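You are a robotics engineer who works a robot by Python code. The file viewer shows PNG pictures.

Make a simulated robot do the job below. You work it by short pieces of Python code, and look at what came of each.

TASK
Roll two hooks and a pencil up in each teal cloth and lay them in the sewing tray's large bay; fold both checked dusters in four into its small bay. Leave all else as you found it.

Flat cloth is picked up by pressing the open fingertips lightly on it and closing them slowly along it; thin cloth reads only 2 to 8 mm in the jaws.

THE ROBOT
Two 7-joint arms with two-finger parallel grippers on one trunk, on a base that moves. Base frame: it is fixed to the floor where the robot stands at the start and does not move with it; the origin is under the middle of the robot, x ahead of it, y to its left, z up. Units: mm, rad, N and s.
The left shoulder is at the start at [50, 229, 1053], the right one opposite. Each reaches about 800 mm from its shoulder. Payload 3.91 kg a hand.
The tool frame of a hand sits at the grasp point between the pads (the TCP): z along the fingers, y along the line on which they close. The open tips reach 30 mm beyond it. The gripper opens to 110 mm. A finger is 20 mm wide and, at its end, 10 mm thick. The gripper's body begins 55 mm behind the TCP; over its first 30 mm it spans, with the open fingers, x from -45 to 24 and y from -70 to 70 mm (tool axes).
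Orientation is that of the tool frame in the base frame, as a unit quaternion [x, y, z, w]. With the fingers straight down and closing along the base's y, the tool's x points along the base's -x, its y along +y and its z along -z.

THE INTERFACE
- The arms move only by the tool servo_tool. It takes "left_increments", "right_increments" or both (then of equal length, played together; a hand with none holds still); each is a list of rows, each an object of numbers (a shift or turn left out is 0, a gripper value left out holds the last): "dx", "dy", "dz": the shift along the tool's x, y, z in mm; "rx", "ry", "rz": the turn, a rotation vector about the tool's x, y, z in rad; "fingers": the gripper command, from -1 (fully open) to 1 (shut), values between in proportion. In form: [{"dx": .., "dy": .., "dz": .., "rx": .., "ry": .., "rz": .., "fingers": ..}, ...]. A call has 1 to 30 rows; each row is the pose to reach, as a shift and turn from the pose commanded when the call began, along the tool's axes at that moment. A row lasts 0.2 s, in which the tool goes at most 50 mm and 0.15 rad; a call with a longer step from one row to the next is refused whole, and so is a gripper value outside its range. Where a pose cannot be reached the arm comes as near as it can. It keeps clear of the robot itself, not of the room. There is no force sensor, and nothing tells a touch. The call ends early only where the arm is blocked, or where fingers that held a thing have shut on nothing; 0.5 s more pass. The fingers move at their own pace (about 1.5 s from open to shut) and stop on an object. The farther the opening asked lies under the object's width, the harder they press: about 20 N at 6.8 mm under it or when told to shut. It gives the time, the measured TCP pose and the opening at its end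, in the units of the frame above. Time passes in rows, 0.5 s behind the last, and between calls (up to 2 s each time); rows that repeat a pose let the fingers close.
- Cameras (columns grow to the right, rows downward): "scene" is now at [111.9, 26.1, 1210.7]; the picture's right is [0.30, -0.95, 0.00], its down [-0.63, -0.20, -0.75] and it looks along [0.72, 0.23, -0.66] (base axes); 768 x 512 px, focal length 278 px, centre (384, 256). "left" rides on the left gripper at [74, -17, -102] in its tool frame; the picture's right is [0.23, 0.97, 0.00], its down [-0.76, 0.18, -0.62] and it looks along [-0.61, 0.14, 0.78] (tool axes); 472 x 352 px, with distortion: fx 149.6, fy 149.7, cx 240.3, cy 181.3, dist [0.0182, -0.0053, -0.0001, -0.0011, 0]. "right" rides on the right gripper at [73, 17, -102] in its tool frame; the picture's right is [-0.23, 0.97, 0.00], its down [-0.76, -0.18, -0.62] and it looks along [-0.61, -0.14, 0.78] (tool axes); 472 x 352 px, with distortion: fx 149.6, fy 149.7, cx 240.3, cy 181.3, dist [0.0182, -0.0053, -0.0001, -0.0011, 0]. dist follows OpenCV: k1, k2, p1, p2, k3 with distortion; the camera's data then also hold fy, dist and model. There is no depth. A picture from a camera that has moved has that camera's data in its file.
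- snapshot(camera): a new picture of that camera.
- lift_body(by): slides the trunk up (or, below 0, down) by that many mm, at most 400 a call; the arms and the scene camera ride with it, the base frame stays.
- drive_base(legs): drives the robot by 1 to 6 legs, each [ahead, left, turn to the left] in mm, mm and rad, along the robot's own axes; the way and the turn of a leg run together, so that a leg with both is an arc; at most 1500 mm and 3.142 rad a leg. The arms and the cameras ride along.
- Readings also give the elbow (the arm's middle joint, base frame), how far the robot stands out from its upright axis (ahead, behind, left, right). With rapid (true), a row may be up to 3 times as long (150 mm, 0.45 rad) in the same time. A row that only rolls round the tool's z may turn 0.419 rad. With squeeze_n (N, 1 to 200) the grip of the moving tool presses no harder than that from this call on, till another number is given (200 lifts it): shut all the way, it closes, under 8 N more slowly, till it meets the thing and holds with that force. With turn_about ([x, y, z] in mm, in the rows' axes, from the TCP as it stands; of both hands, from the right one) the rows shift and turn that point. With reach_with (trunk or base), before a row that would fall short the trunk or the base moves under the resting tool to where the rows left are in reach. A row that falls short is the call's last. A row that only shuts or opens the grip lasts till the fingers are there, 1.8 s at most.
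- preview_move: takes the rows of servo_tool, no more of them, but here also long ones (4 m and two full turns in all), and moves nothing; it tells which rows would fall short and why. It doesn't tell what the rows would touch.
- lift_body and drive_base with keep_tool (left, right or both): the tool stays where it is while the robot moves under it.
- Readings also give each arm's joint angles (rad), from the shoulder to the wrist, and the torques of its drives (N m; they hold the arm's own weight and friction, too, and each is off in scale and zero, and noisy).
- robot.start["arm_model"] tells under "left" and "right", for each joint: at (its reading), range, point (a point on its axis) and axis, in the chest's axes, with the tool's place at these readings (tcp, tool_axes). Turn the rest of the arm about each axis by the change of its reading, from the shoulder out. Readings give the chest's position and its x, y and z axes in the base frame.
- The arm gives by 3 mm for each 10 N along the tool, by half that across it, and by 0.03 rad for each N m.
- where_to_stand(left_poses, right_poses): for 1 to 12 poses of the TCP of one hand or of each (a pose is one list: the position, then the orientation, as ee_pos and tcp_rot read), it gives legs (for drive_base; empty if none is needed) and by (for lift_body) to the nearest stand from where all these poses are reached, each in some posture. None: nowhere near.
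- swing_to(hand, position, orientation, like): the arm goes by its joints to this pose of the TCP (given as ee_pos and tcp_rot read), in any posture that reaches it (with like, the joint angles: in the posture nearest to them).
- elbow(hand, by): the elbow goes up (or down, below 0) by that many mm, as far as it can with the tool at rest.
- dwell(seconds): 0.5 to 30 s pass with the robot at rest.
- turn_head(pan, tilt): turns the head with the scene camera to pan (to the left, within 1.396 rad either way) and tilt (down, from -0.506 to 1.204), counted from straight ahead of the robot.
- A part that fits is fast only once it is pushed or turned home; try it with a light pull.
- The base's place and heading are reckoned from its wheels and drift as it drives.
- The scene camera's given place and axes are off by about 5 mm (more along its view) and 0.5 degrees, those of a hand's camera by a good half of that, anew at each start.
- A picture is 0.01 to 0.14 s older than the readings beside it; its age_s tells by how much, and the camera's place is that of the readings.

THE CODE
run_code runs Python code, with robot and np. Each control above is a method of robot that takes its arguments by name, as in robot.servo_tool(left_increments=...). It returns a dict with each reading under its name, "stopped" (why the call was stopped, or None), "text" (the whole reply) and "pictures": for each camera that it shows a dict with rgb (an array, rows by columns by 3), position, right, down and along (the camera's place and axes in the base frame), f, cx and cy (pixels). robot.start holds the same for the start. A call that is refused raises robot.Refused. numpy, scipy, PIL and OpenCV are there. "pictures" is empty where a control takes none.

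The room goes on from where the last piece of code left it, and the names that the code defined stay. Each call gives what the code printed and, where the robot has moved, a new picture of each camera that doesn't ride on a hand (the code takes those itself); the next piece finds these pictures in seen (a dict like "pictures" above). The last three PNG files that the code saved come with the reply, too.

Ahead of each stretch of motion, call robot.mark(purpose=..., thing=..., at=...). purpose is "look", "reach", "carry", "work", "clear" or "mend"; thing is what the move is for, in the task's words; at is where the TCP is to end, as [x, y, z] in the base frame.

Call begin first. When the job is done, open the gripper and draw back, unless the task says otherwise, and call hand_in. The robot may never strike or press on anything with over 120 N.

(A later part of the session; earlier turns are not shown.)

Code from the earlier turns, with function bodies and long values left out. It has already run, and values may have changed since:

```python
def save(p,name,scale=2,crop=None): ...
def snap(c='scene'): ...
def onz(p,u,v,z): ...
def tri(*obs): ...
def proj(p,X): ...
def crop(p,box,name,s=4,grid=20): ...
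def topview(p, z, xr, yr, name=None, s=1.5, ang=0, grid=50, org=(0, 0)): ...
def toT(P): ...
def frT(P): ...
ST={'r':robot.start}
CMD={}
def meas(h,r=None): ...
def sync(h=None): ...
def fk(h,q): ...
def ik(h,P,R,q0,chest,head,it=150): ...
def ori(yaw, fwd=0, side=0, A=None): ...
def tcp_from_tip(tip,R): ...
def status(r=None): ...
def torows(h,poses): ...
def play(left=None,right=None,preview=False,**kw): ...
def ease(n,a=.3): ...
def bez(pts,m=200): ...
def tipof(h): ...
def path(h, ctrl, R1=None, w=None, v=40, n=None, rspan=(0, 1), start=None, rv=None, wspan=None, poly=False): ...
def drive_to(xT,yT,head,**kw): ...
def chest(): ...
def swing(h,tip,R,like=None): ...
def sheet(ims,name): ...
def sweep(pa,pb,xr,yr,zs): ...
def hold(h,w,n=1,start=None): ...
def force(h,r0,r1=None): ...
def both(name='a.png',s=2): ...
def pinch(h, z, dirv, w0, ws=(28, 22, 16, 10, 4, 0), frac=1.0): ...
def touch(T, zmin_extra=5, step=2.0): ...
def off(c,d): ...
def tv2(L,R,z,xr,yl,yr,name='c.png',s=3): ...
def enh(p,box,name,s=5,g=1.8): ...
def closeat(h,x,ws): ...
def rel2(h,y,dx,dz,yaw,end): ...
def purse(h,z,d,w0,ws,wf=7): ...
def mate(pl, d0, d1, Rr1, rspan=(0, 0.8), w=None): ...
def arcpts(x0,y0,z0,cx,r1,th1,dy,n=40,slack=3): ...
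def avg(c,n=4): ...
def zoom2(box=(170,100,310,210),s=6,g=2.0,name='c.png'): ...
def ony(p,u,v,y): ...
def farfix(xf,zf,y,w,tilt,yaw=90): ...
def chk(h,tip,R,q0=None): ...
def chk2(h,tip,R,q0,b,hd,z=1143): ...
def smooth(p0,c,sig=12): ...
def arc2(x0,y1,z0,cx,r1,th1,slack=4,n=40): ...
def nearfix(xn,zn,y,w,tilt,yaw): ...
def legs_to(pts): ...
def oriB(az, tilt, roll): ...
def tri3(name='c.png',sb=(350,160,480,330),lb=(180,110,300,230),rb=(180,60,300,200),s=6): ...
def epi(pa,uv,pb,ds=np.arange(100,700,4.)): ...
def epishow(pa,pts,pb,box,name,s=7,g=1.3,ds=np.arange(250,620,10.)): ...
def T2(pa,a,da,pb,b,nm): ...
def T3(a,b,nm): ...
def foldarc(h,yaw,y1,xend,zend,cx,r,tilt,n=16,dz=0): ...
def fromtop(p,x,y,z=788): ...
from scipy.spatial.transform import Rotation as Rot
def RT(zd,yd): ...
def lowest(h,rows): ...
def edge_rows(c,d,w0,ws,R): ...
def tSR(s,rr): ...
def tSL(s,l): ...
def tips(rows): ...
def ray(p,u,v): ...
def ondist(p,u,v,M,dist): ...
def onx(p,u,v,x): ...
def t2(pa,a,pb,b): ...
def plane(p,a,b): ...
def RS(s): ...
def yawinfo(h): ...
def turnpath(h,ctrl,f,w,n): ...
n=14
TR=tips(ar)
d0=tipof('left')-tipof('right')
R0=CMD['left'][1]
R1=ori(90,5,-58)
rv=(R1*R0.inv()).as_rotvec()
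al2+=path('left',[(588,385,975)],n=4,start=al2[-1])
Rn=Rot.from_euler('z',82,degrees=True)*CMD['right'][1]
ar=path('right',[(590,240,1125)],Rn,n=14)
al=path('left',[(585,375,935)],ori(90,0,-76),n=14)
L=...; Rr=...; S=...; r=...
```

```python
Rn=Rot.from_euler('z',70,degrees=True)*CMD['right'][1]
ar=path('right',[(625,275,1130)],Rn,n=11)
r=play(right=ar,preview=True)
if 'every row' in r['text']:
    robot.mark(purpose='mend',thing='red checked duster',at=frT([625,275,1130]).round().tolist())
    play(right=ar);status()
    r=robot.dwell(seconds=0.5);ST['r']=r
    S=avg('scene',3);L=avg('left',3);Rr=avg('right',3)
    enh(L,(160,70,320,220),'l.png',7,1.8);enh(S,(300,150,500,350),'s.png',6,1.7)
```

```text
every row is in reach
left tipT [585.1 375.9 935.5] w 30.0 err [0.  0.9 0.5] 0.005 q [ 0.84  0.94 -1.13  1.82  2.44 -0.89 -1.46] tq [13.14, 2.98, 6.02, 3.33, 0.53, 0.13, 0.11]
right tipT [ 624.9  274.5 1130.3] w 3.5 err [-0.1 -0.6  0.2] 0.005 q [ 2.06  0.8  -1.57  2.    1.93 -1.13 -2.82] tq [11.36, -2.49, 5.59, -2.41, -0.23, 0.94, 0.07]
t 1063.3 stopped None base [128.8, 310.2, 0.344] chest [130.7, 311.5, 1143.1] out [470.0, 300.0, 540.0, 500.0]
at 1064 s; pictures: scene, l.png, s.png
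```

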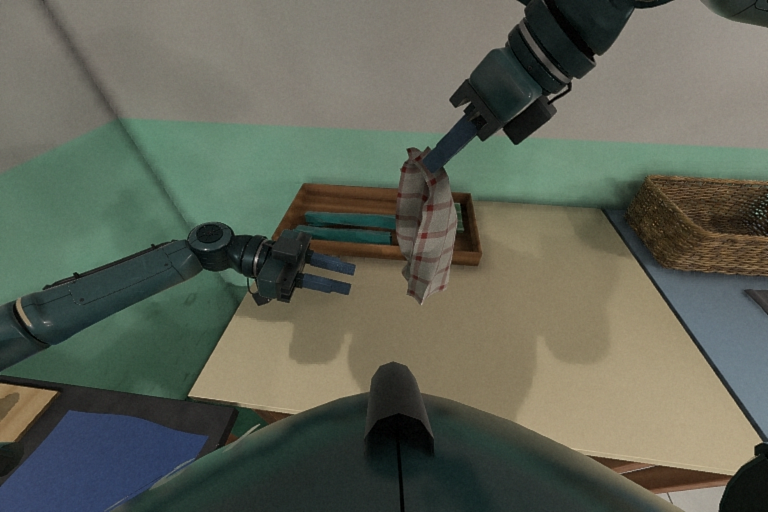

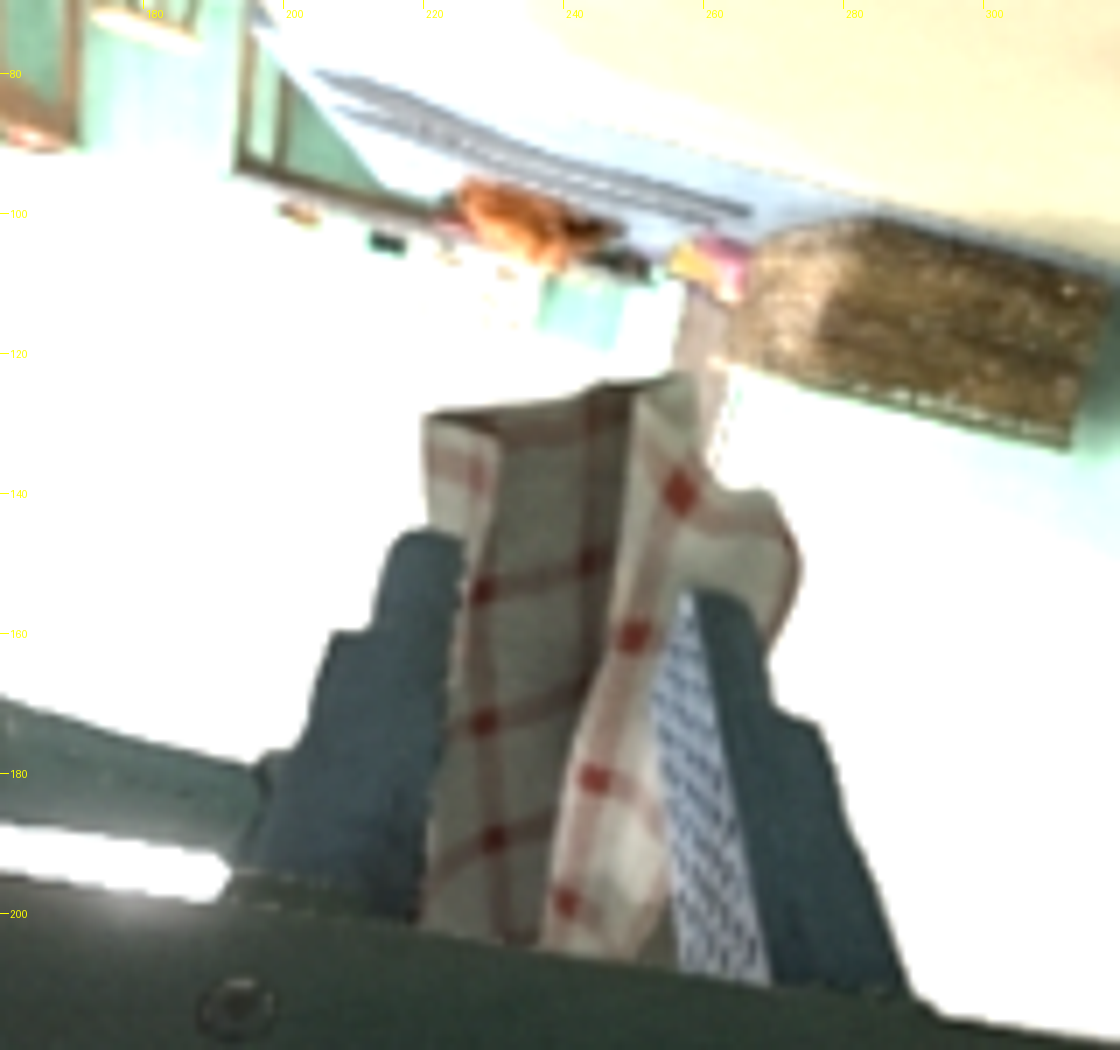

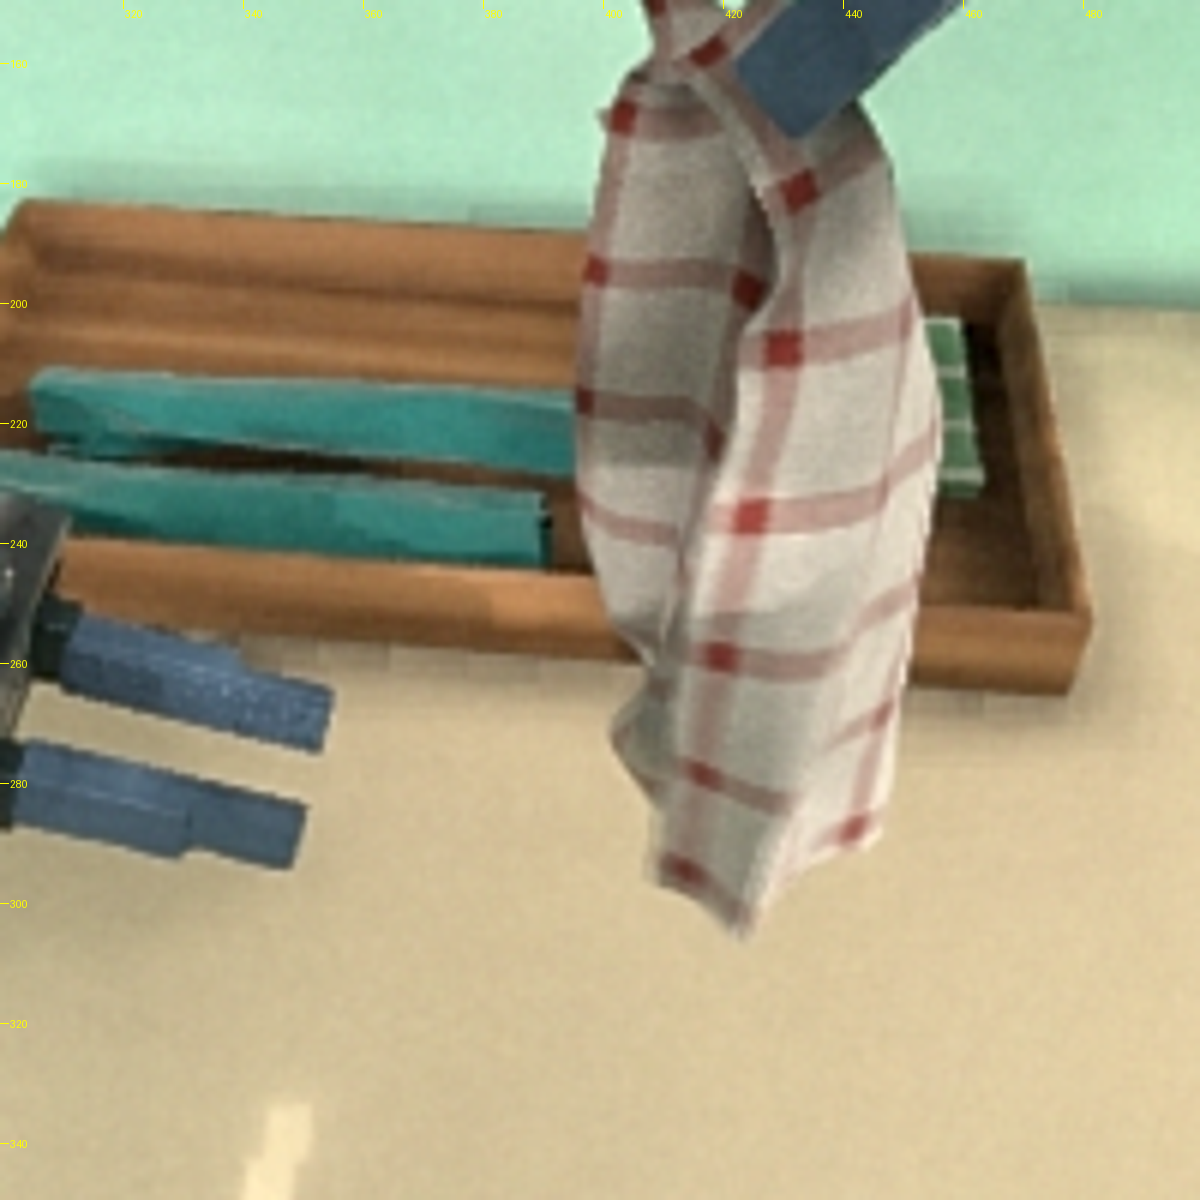

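```python
for n,px,lp in (('corner',(407.3,294.5),(231,132)),('cross',(413,294.5),(227.7,137.3)),('bend',(423,305),(220.3,128.7)),('hem2',(410,274),(227,153)),('in2',(441.5,287.5),(244,131)),('botcorner',(401.5,272),(249.7,126))):
    print(n,tSL(px,lp))
```

```text
corner ([574.0, 286.0, 924.0], 0.9)
cross ([570.0, 277.0, 934.0], 0.2)
bend ([556.0, 261.0, 926.0], 0.7)
hem2 ([578.0, 284.0, 962.0], 6.8)
in2 ([597.0, 231.0, 923.0], 0.3)
botcorner ([608.0, 297.0, 918.0], 14.3)
at 1064 s; pictures: none, as the robot has not moved
```

```python
Rl=Rot.from_euler('z',-13,degrees=True)*ori(90,0,-86)
al=path('left',[(582,340,941),(577,317,941),(566,268.5,941)],Rl,w=28,v=16,rspan=(0,.5))
r=play(left=al,preview=True)
if 'every row' in r['text']:
    robot.mark(purpose='mend',thing='red checked duster',at=frT([566,268,941]).round().tolist())
    play(left=al);status()
    S=avg('scene',2);L=avg('left',2)
    enh(L,(180,90,300,210),'l.png',8,1.8);enh(S,(360,220,470,330),'s.png',9,1.7)
```

```text
every row is in reach
left tipT [565.7 268.9 941.7] w 27.0 err [-0.4  0.4  0.6] 0.006 q [ 0.8   0.59 -1.12  1.67  2.43 -0.99 -1.5 ] tq [15.13, 1.02, 5.38, 5.54, 0.6, 0.27, 0.13]
right tipT [ 624.8  274.5 1130.1] w 3.5 err [-0.3 -0.5  0. ] 0.006 q [ 2.06  0.8  -1.57  2.    1.93 -1.13 -2.82] tq [11.12, -2.01, 6.26, -2.46, -0.13, 0.92, -0.03]
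t 1066.7 stopped None base [128.8, 310.2, 0.344] chest [130.8, 311.5, 1143.2] out [490.0, 300.0, 460.0, 500.0]
at 1067 s; pictures: scene, l.png, s.png
```

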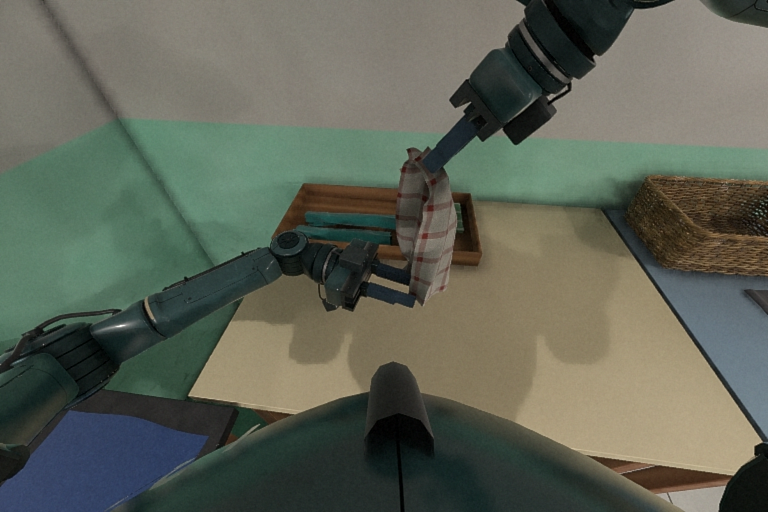

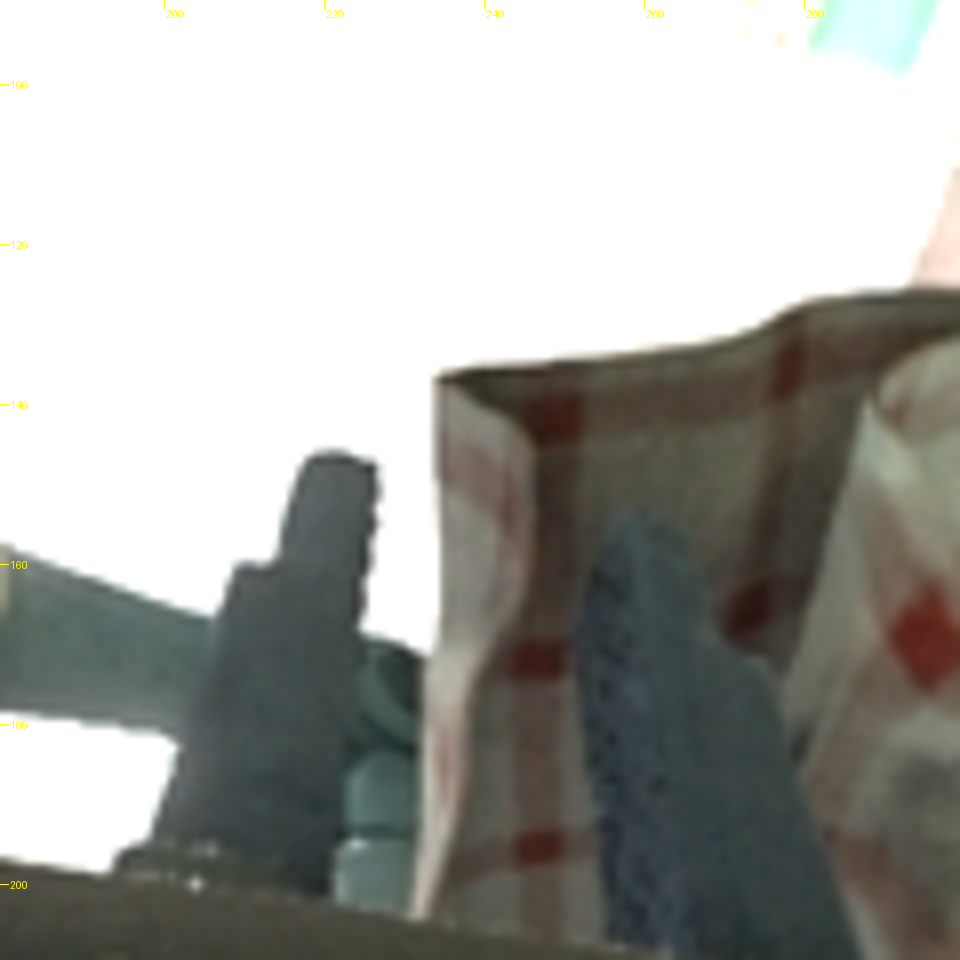

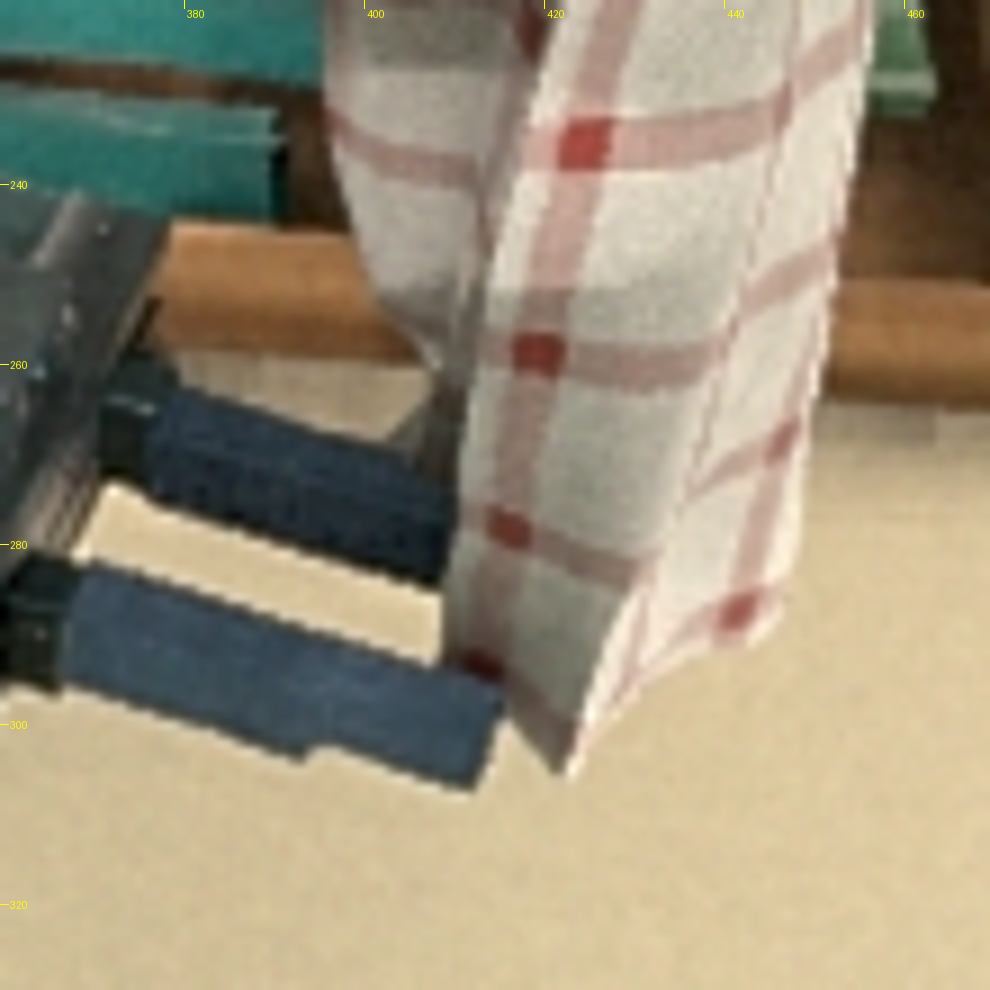

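```python
def intool(h,PT):
    p,R=CMD[h];return (R.inv().apply(frT(PT)-p)-[0,0,30]).round(1)
for n,px,lp in (('cross',(413,293.7),(243.5,151.5)),('bend',(422.3,305.5),(234,136.5)),('cross2',(416,278),(235.5,184))):
    P,e=tSL(px,lp);print(n,P,e,intool('left',P))
print(intool('left',[574,286,924]))
```

```text
cross [569.0, 277.0, 932.0] 2.1 [ 9.6  1.  -8.3]
bend [554.0, 262.0, 926.0] 1.2 [ 14.3 -10.2  10.1]
cross2 [570.0, 275.0, 972.0] 2.1 [-30.4   2.4  -9.4]
[ 18.3   3.9 -17.6]
at 1067 s; pictures: none, as the robot has not moved
```

```python
robot.mark(purpose='mend',thing='red checked duster',at=frT([585,400,1125]).round().tolist())
play(left=hold('left',0,3));status()
n=16
al=path('left',[(570,330,990),(585,400,1060),(585,405,1125)],ori(90,5,0),n=n)
Rmid=Rot.from_euler('z',-60,degrees=True)*ori(-90,0,0)
ar=path('right',[(620,255,1110),(605,245,1050)],ori(0,10,35),n=n)
print(np.linalg.norm(tips(al)-tips(ar),axis=1).round())
print(max((ar[i+1][1]*ar[i][1].inv()).magnitude() for i in range(n-1)),max((al[i+1][1]*al[i][1].inv()).magnitude() for i in range(n-1)))
r=play(left=al,right=ar,preview=True)
Rr=snap('right');enh(Rr,(160,70,320,220),'r.png',6,1.4)
```

```text
left tipT [565.6 268.9 941.7] w 2.0 err [-0.5  0.5  0.6] 0.006 q [ 0.8   0.59 -1.12  1.67  2.43 -0.99 -1.5 ] tq [15.16, 0.68, 5.5, 5.07, 0.62, 0.1, 0.08]
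right tipT [ 624.8  274.5 1130. ] w 3.5 err [-0.3 -0.5 -0.1] 0.006 q [ 2.06  0.8  -1.57  2.    1.93 -1.13 -2.82] tq [11.12, -2.0, 5.98, -2.82, -0.2, 0.85, 0.02]
t 1067.8 stopped None base [128.8, 310.2, 0.344] chest [130.7, 311.5, 1143.2] out [490.0, 300.0, 460.0, 500.0]
[194. 186. 175. 162. 149. 138. 131. 127. 128. 132. 140. 150. 160. 169.
 175. 178.]
0.08176743904307743 0.12180878009707646
every row is in reach
at 1068 s; pictures: scene, r.png
```

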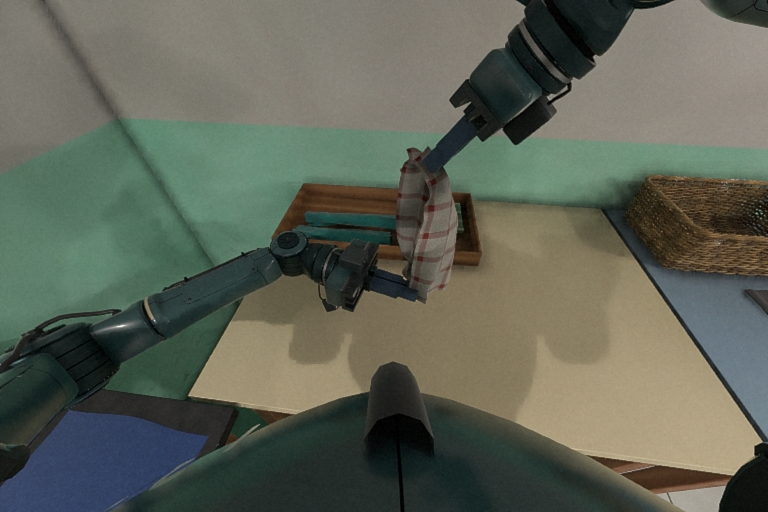

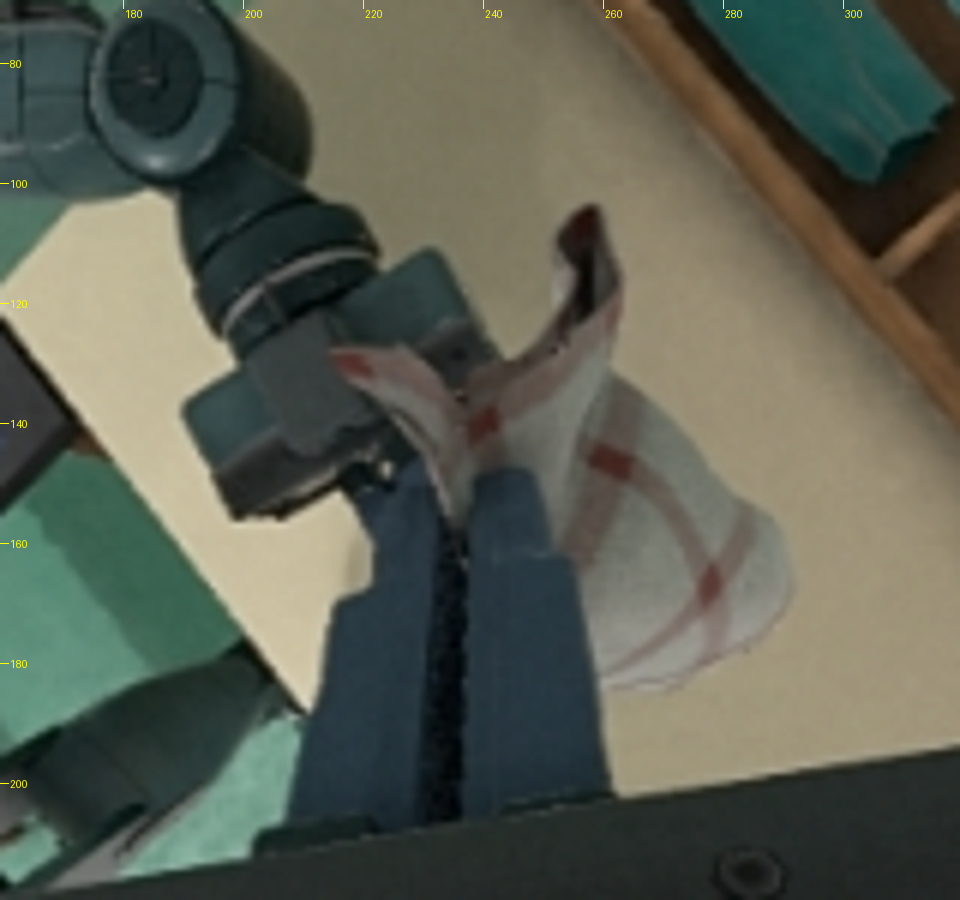

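```python
play(left=al,right=ar);status()
S=avg('scene',2);L=avg('left',2);Rr=avg('right',2)
enh(Rr,(120,40,360,220),'r.png',5,1.4);enh(S,(260,130,520,340),'s.png',5,1.7)
```

```text
left tipT [ 584.4  405.6 1125.1] w 2.0 err [-0.5  0.6  0.1] 0.003 q [ 1.99  0.51 -1.42  1.78  1.94 -1.8  -0.35] tq [15.52, 0.16, 5.3, -2.97, -0.11, 0.15, 0.09]
right tipT [ 605.1  245.1 1049.8] w 3.5 err [ 0.1  0.  -0.2] 0.005 q [ 2.    0.96 -1.75  2.17  1.88 -0.94 -1.9 ] tq [9.38, -2.45, 6.03, -2.0, 0.03, 0.77, 0.07]
t 1071.5 stopped None base [128.8, 310.2, 0.344] chest [130.7, 311.5, 1143.1] out [470.0, 300.0, 420.0, 540.0]
at 1072 s; pictures: scene, r.png, s.png
```

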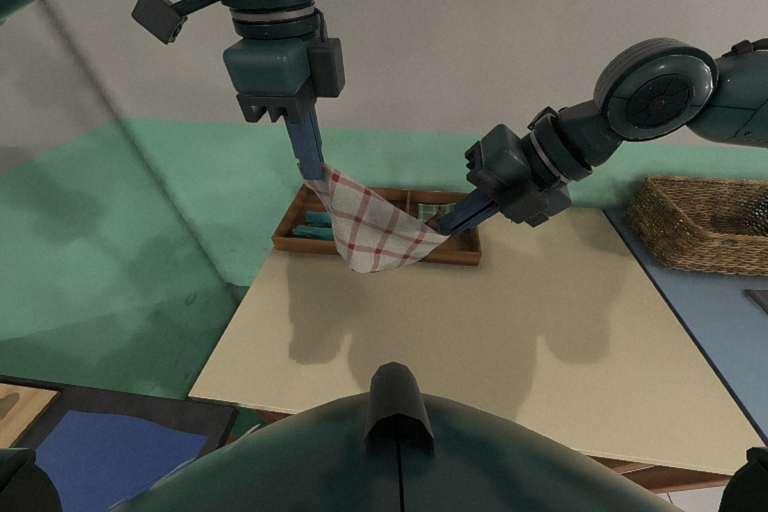

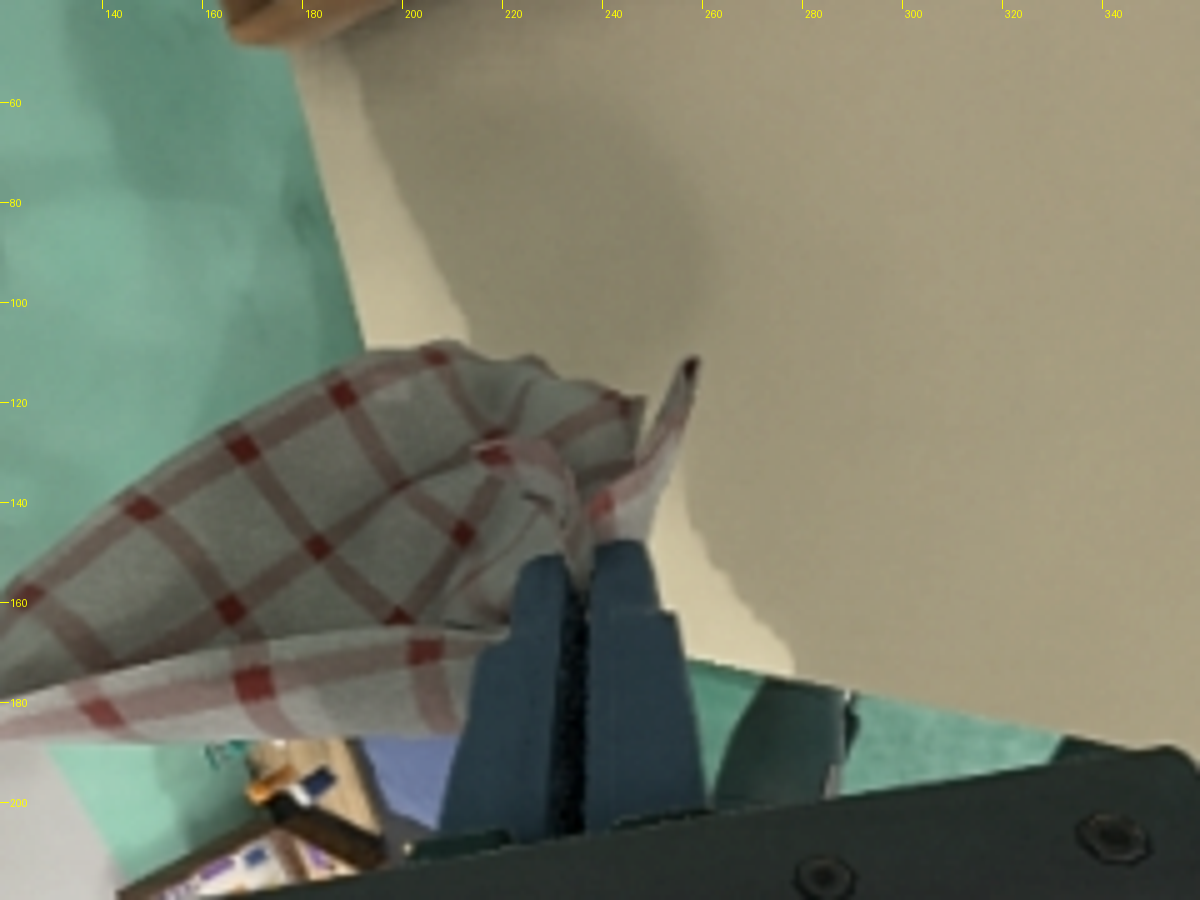

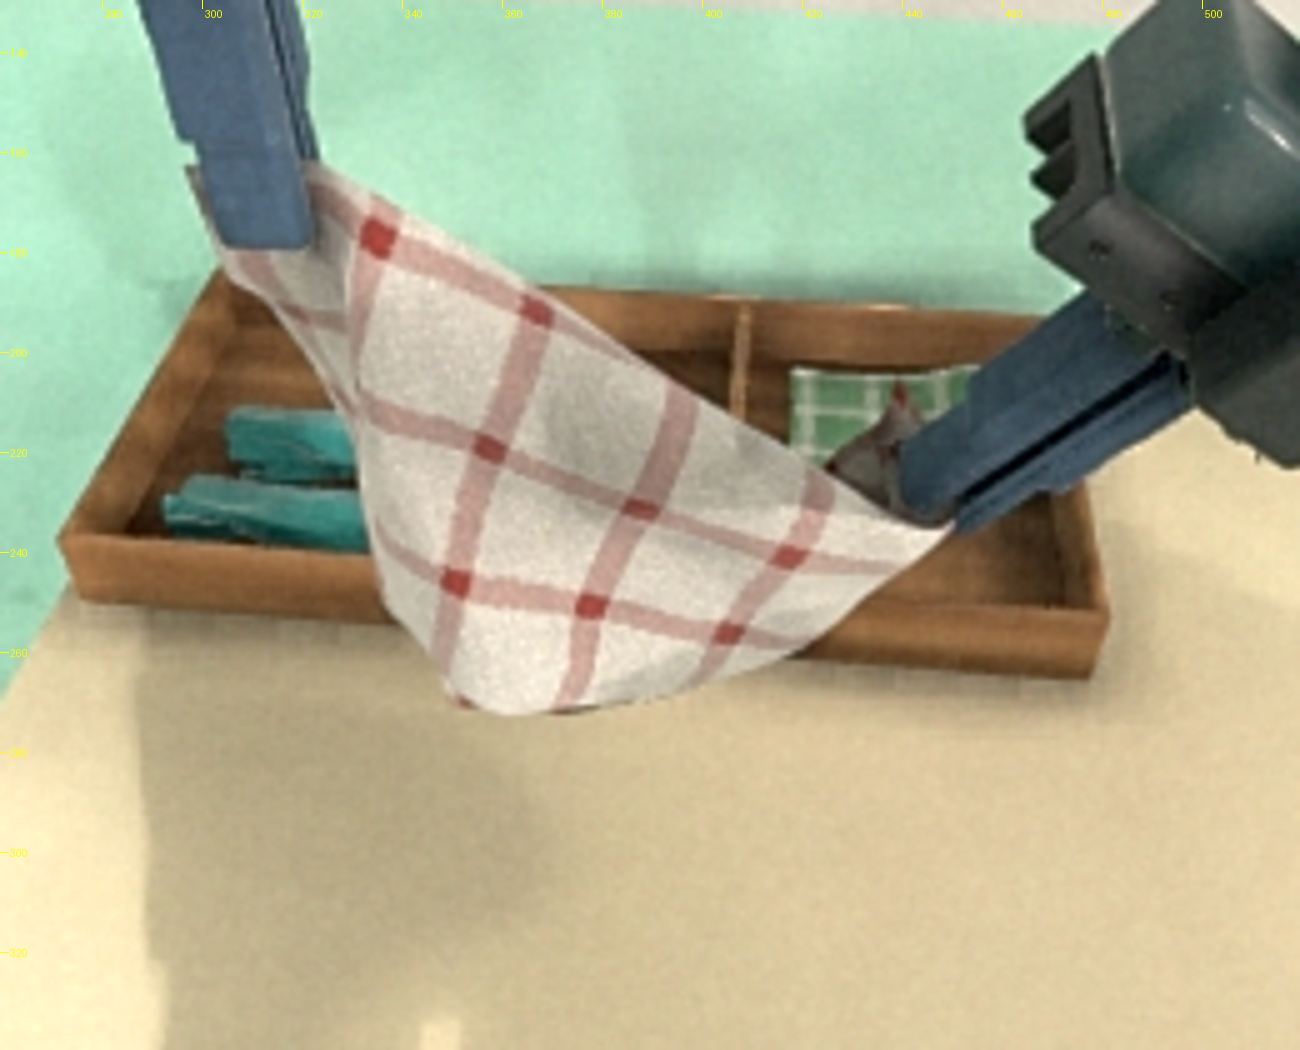

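```python
ar=hold('right',30,2)
n=14
ar+=path('right',[(600,200,1050),(590,180,1000),(590,190,965)],ori(-90,0,58),n=n,start=ar[-1],rspan=(0.15,1))
al=hold('left',0,2)+path('left',[(590,400,1130)],ori(90,3,42),n=n,rspan=(0.1,1))
print(max((ar[i+1][1]*ar[i][1].inv()).magnitude() for i in range(n+1)),max((al[i+1][1]*al[i][1].inv()).magnitude() for i in range(n+1)))
r=play(left=al,right=ar,preview=True)
if 'every row' in r['text']:
    robot.mark(purpose='mend',thing='red checked duster',at=frT([590,190,965]).round().tolist())
    play(left=al,right=ar);status()
    r=robot.dwell(seconds=0.5);ST['r']=r
    S=avg('scene',2);L=avg('left',2);Rr=avg('right',2)
    enh(Rr,(120,40,360,220),'r.png',5,1.4);enh(L,(120,40,360,220),'l.png',5,1.7);enh(S,(240,130,500,360),'s.png',5,1.7)
```

```text
0.1864736249450201 0.0743579750903786
every row is in reach
Traceback (most recent call last):
  File "code424", line 9, in <module>
    play(left=al,right=ar);status()
    ~~~~^^^^^^^^^^^^^^^^^^
  File "code9", line 56, in play
    r=robot.servo_tool(**{h+'_increments':torows(h,v[i:i+30]) for h,v in P.items()},**kw);ST['r']=r
Refused: row 6 steps farther than a row can; nothing moved
at 1072 s; pictures: scene
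```

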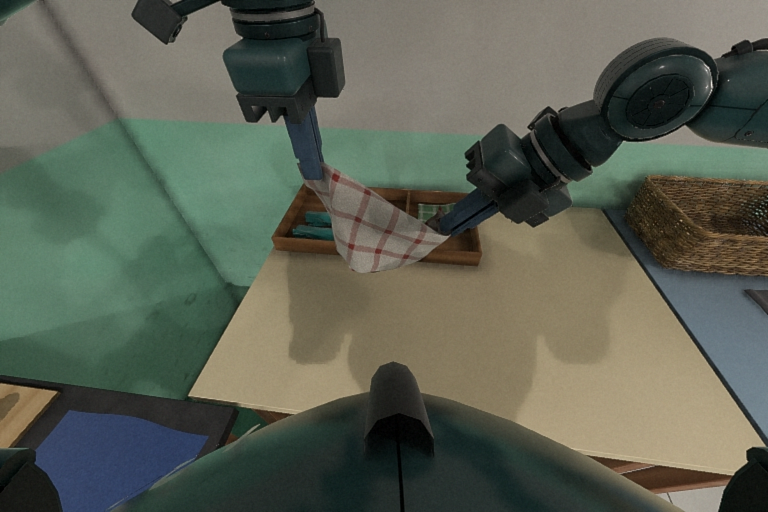

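```python
ar=hold('right',30,2)
n=18
ar+=path('right',[(600,200,1050),(590,180,1000),(590,190,965)],ori(-90,0,58),n=n,start=ar[-1],rspan=(0.12,1))
al=hold('left',0,2)+path('left',[(590,400,1130)],ori(90,3,42),n=n,rspan=(0.1,1))
print(max((ar[i+1][1]*ar[i][1].inv()).magnitude() for i in range(n+1)))
robot.mark(purpose='mend',thing='red checked duster',at=frT([590,190,965]).round().tolist())
play(left=al,right=ar);status()
r=robot.dwell(seconds=0.5);ST['r']=r
S=avg('scene',2);L=avg('left',2);Rr=avg('right',2)
enh(Rr,(120,40,360,220),'r.png',5,1.4);enh(L,(120,40,360,220),'l.png',5,1.7);enh(S,(240,130,500,360),'s.png',5,1.7)
```

```text
0.1400906652049079
left tipT [ 589.9  401.2 1130.2] w 2.0 err [-0.   1.3  0.2] 0.005 q [ 2.45 -0.06 -2.09  1.53  2.15 -1.86 -0.5 ] tq [14.75, 4.09, 3.07, -6.2, -0.3, -0.82, 0.12]
right tipT [589.7 190.3 964.3] w 30.5 err [-0.3  0.3 -0.8] 0.003 q [ 1.73  1.3  -1.97  2.15  2.4  -0.64 -1.17] tq [8.76, -1.64, 5.84, 0.71, 0.35, 0.73, 0.08]
t 1076.5 stopped None base [128.8, 310.2, 0.344] chest [130.6, 311.4, 1143.0] out [450.0, 300.0, 300.0, 590.0]
at 1078 s; pictures: scene, r.png, l.png, s.png
```

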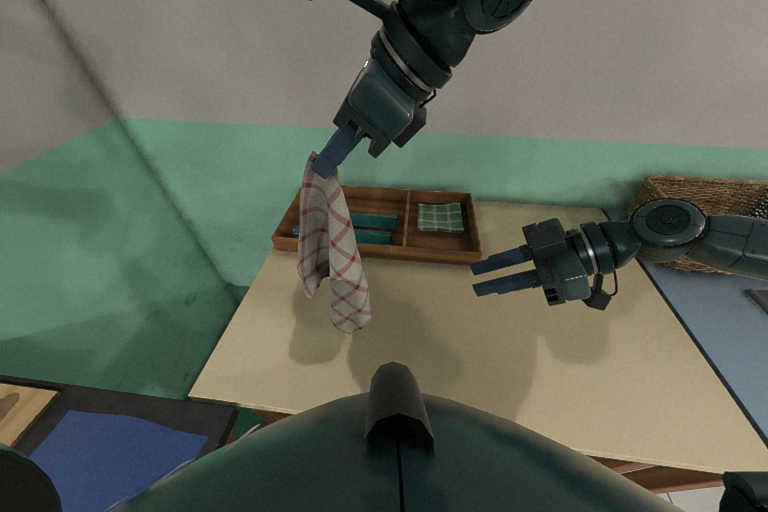

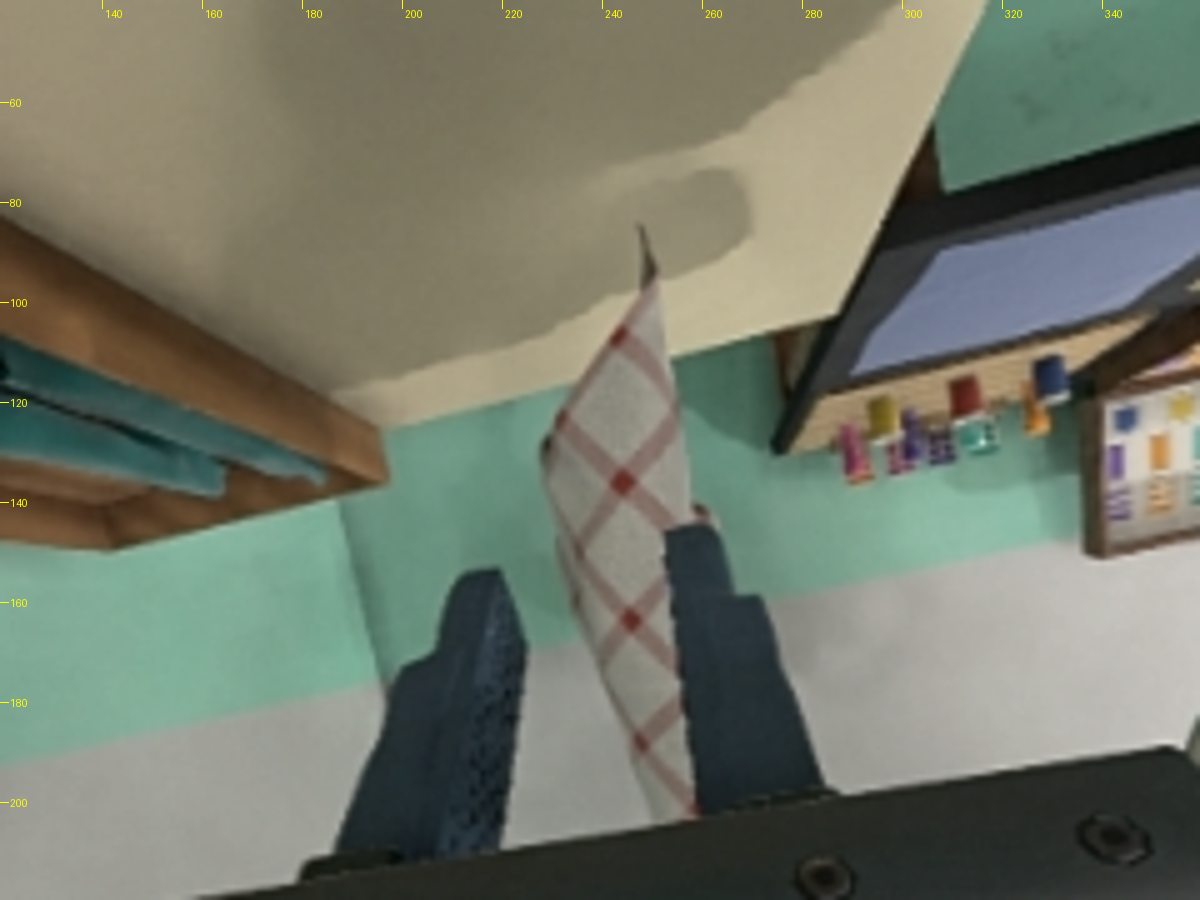

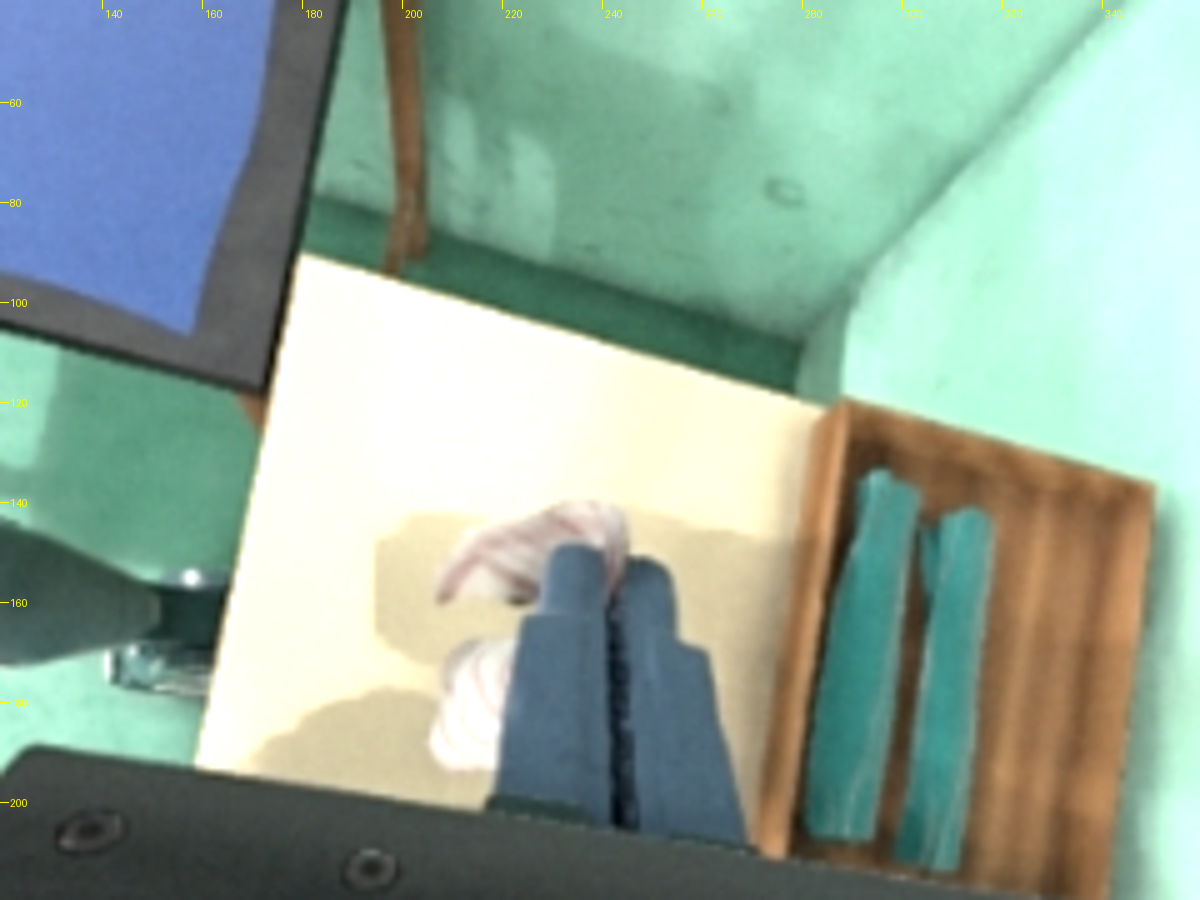

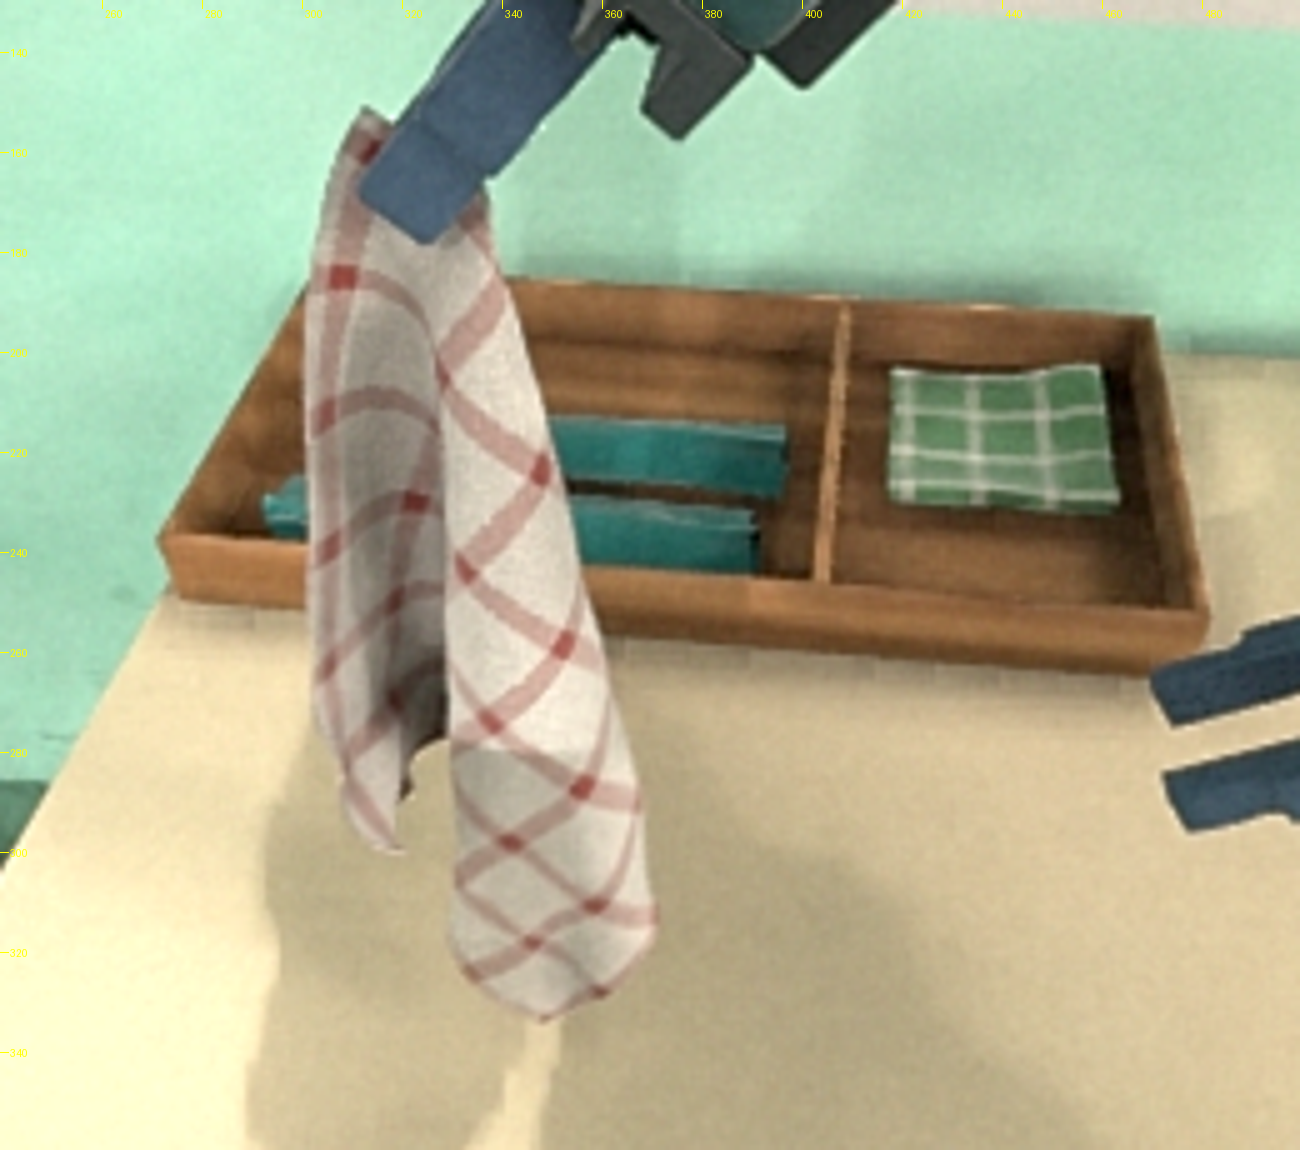

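```python
S=avg('scene',6);Rr=avg('right',6);L=avg('left',4)
enh(Rr,(205,70,285,210),'r.png',9,1.6);enh(L,(190,120,280,210),'l.png',10,1.1);enh(S,(290,230,390,345),'s.png',10,1.9)
for n,px,rp in (('b0',(348.5,333),(247.7,84.5)),('b1',(360,328),(251,95)),('b2',(371,313),(243.5,106.5)),('c',(359,310.5),(255,121)),('A',(320,300),(260,141))):
    print(n,tSR(px,rp))
```

```text
b0 ([566.0, 395.0, 800.0], 0.7)
b1 ([563.0, 370.0, 833.0], 1.9)
b2 ([581.0, 351.0, 858.0], 1.9)
c ([565.0, 368.0, 886.0], 0.7)
A ([558.0, 429.0, 919.0], 2.6)
at 1079 s; pictures: r.png, l.png, s.png
```

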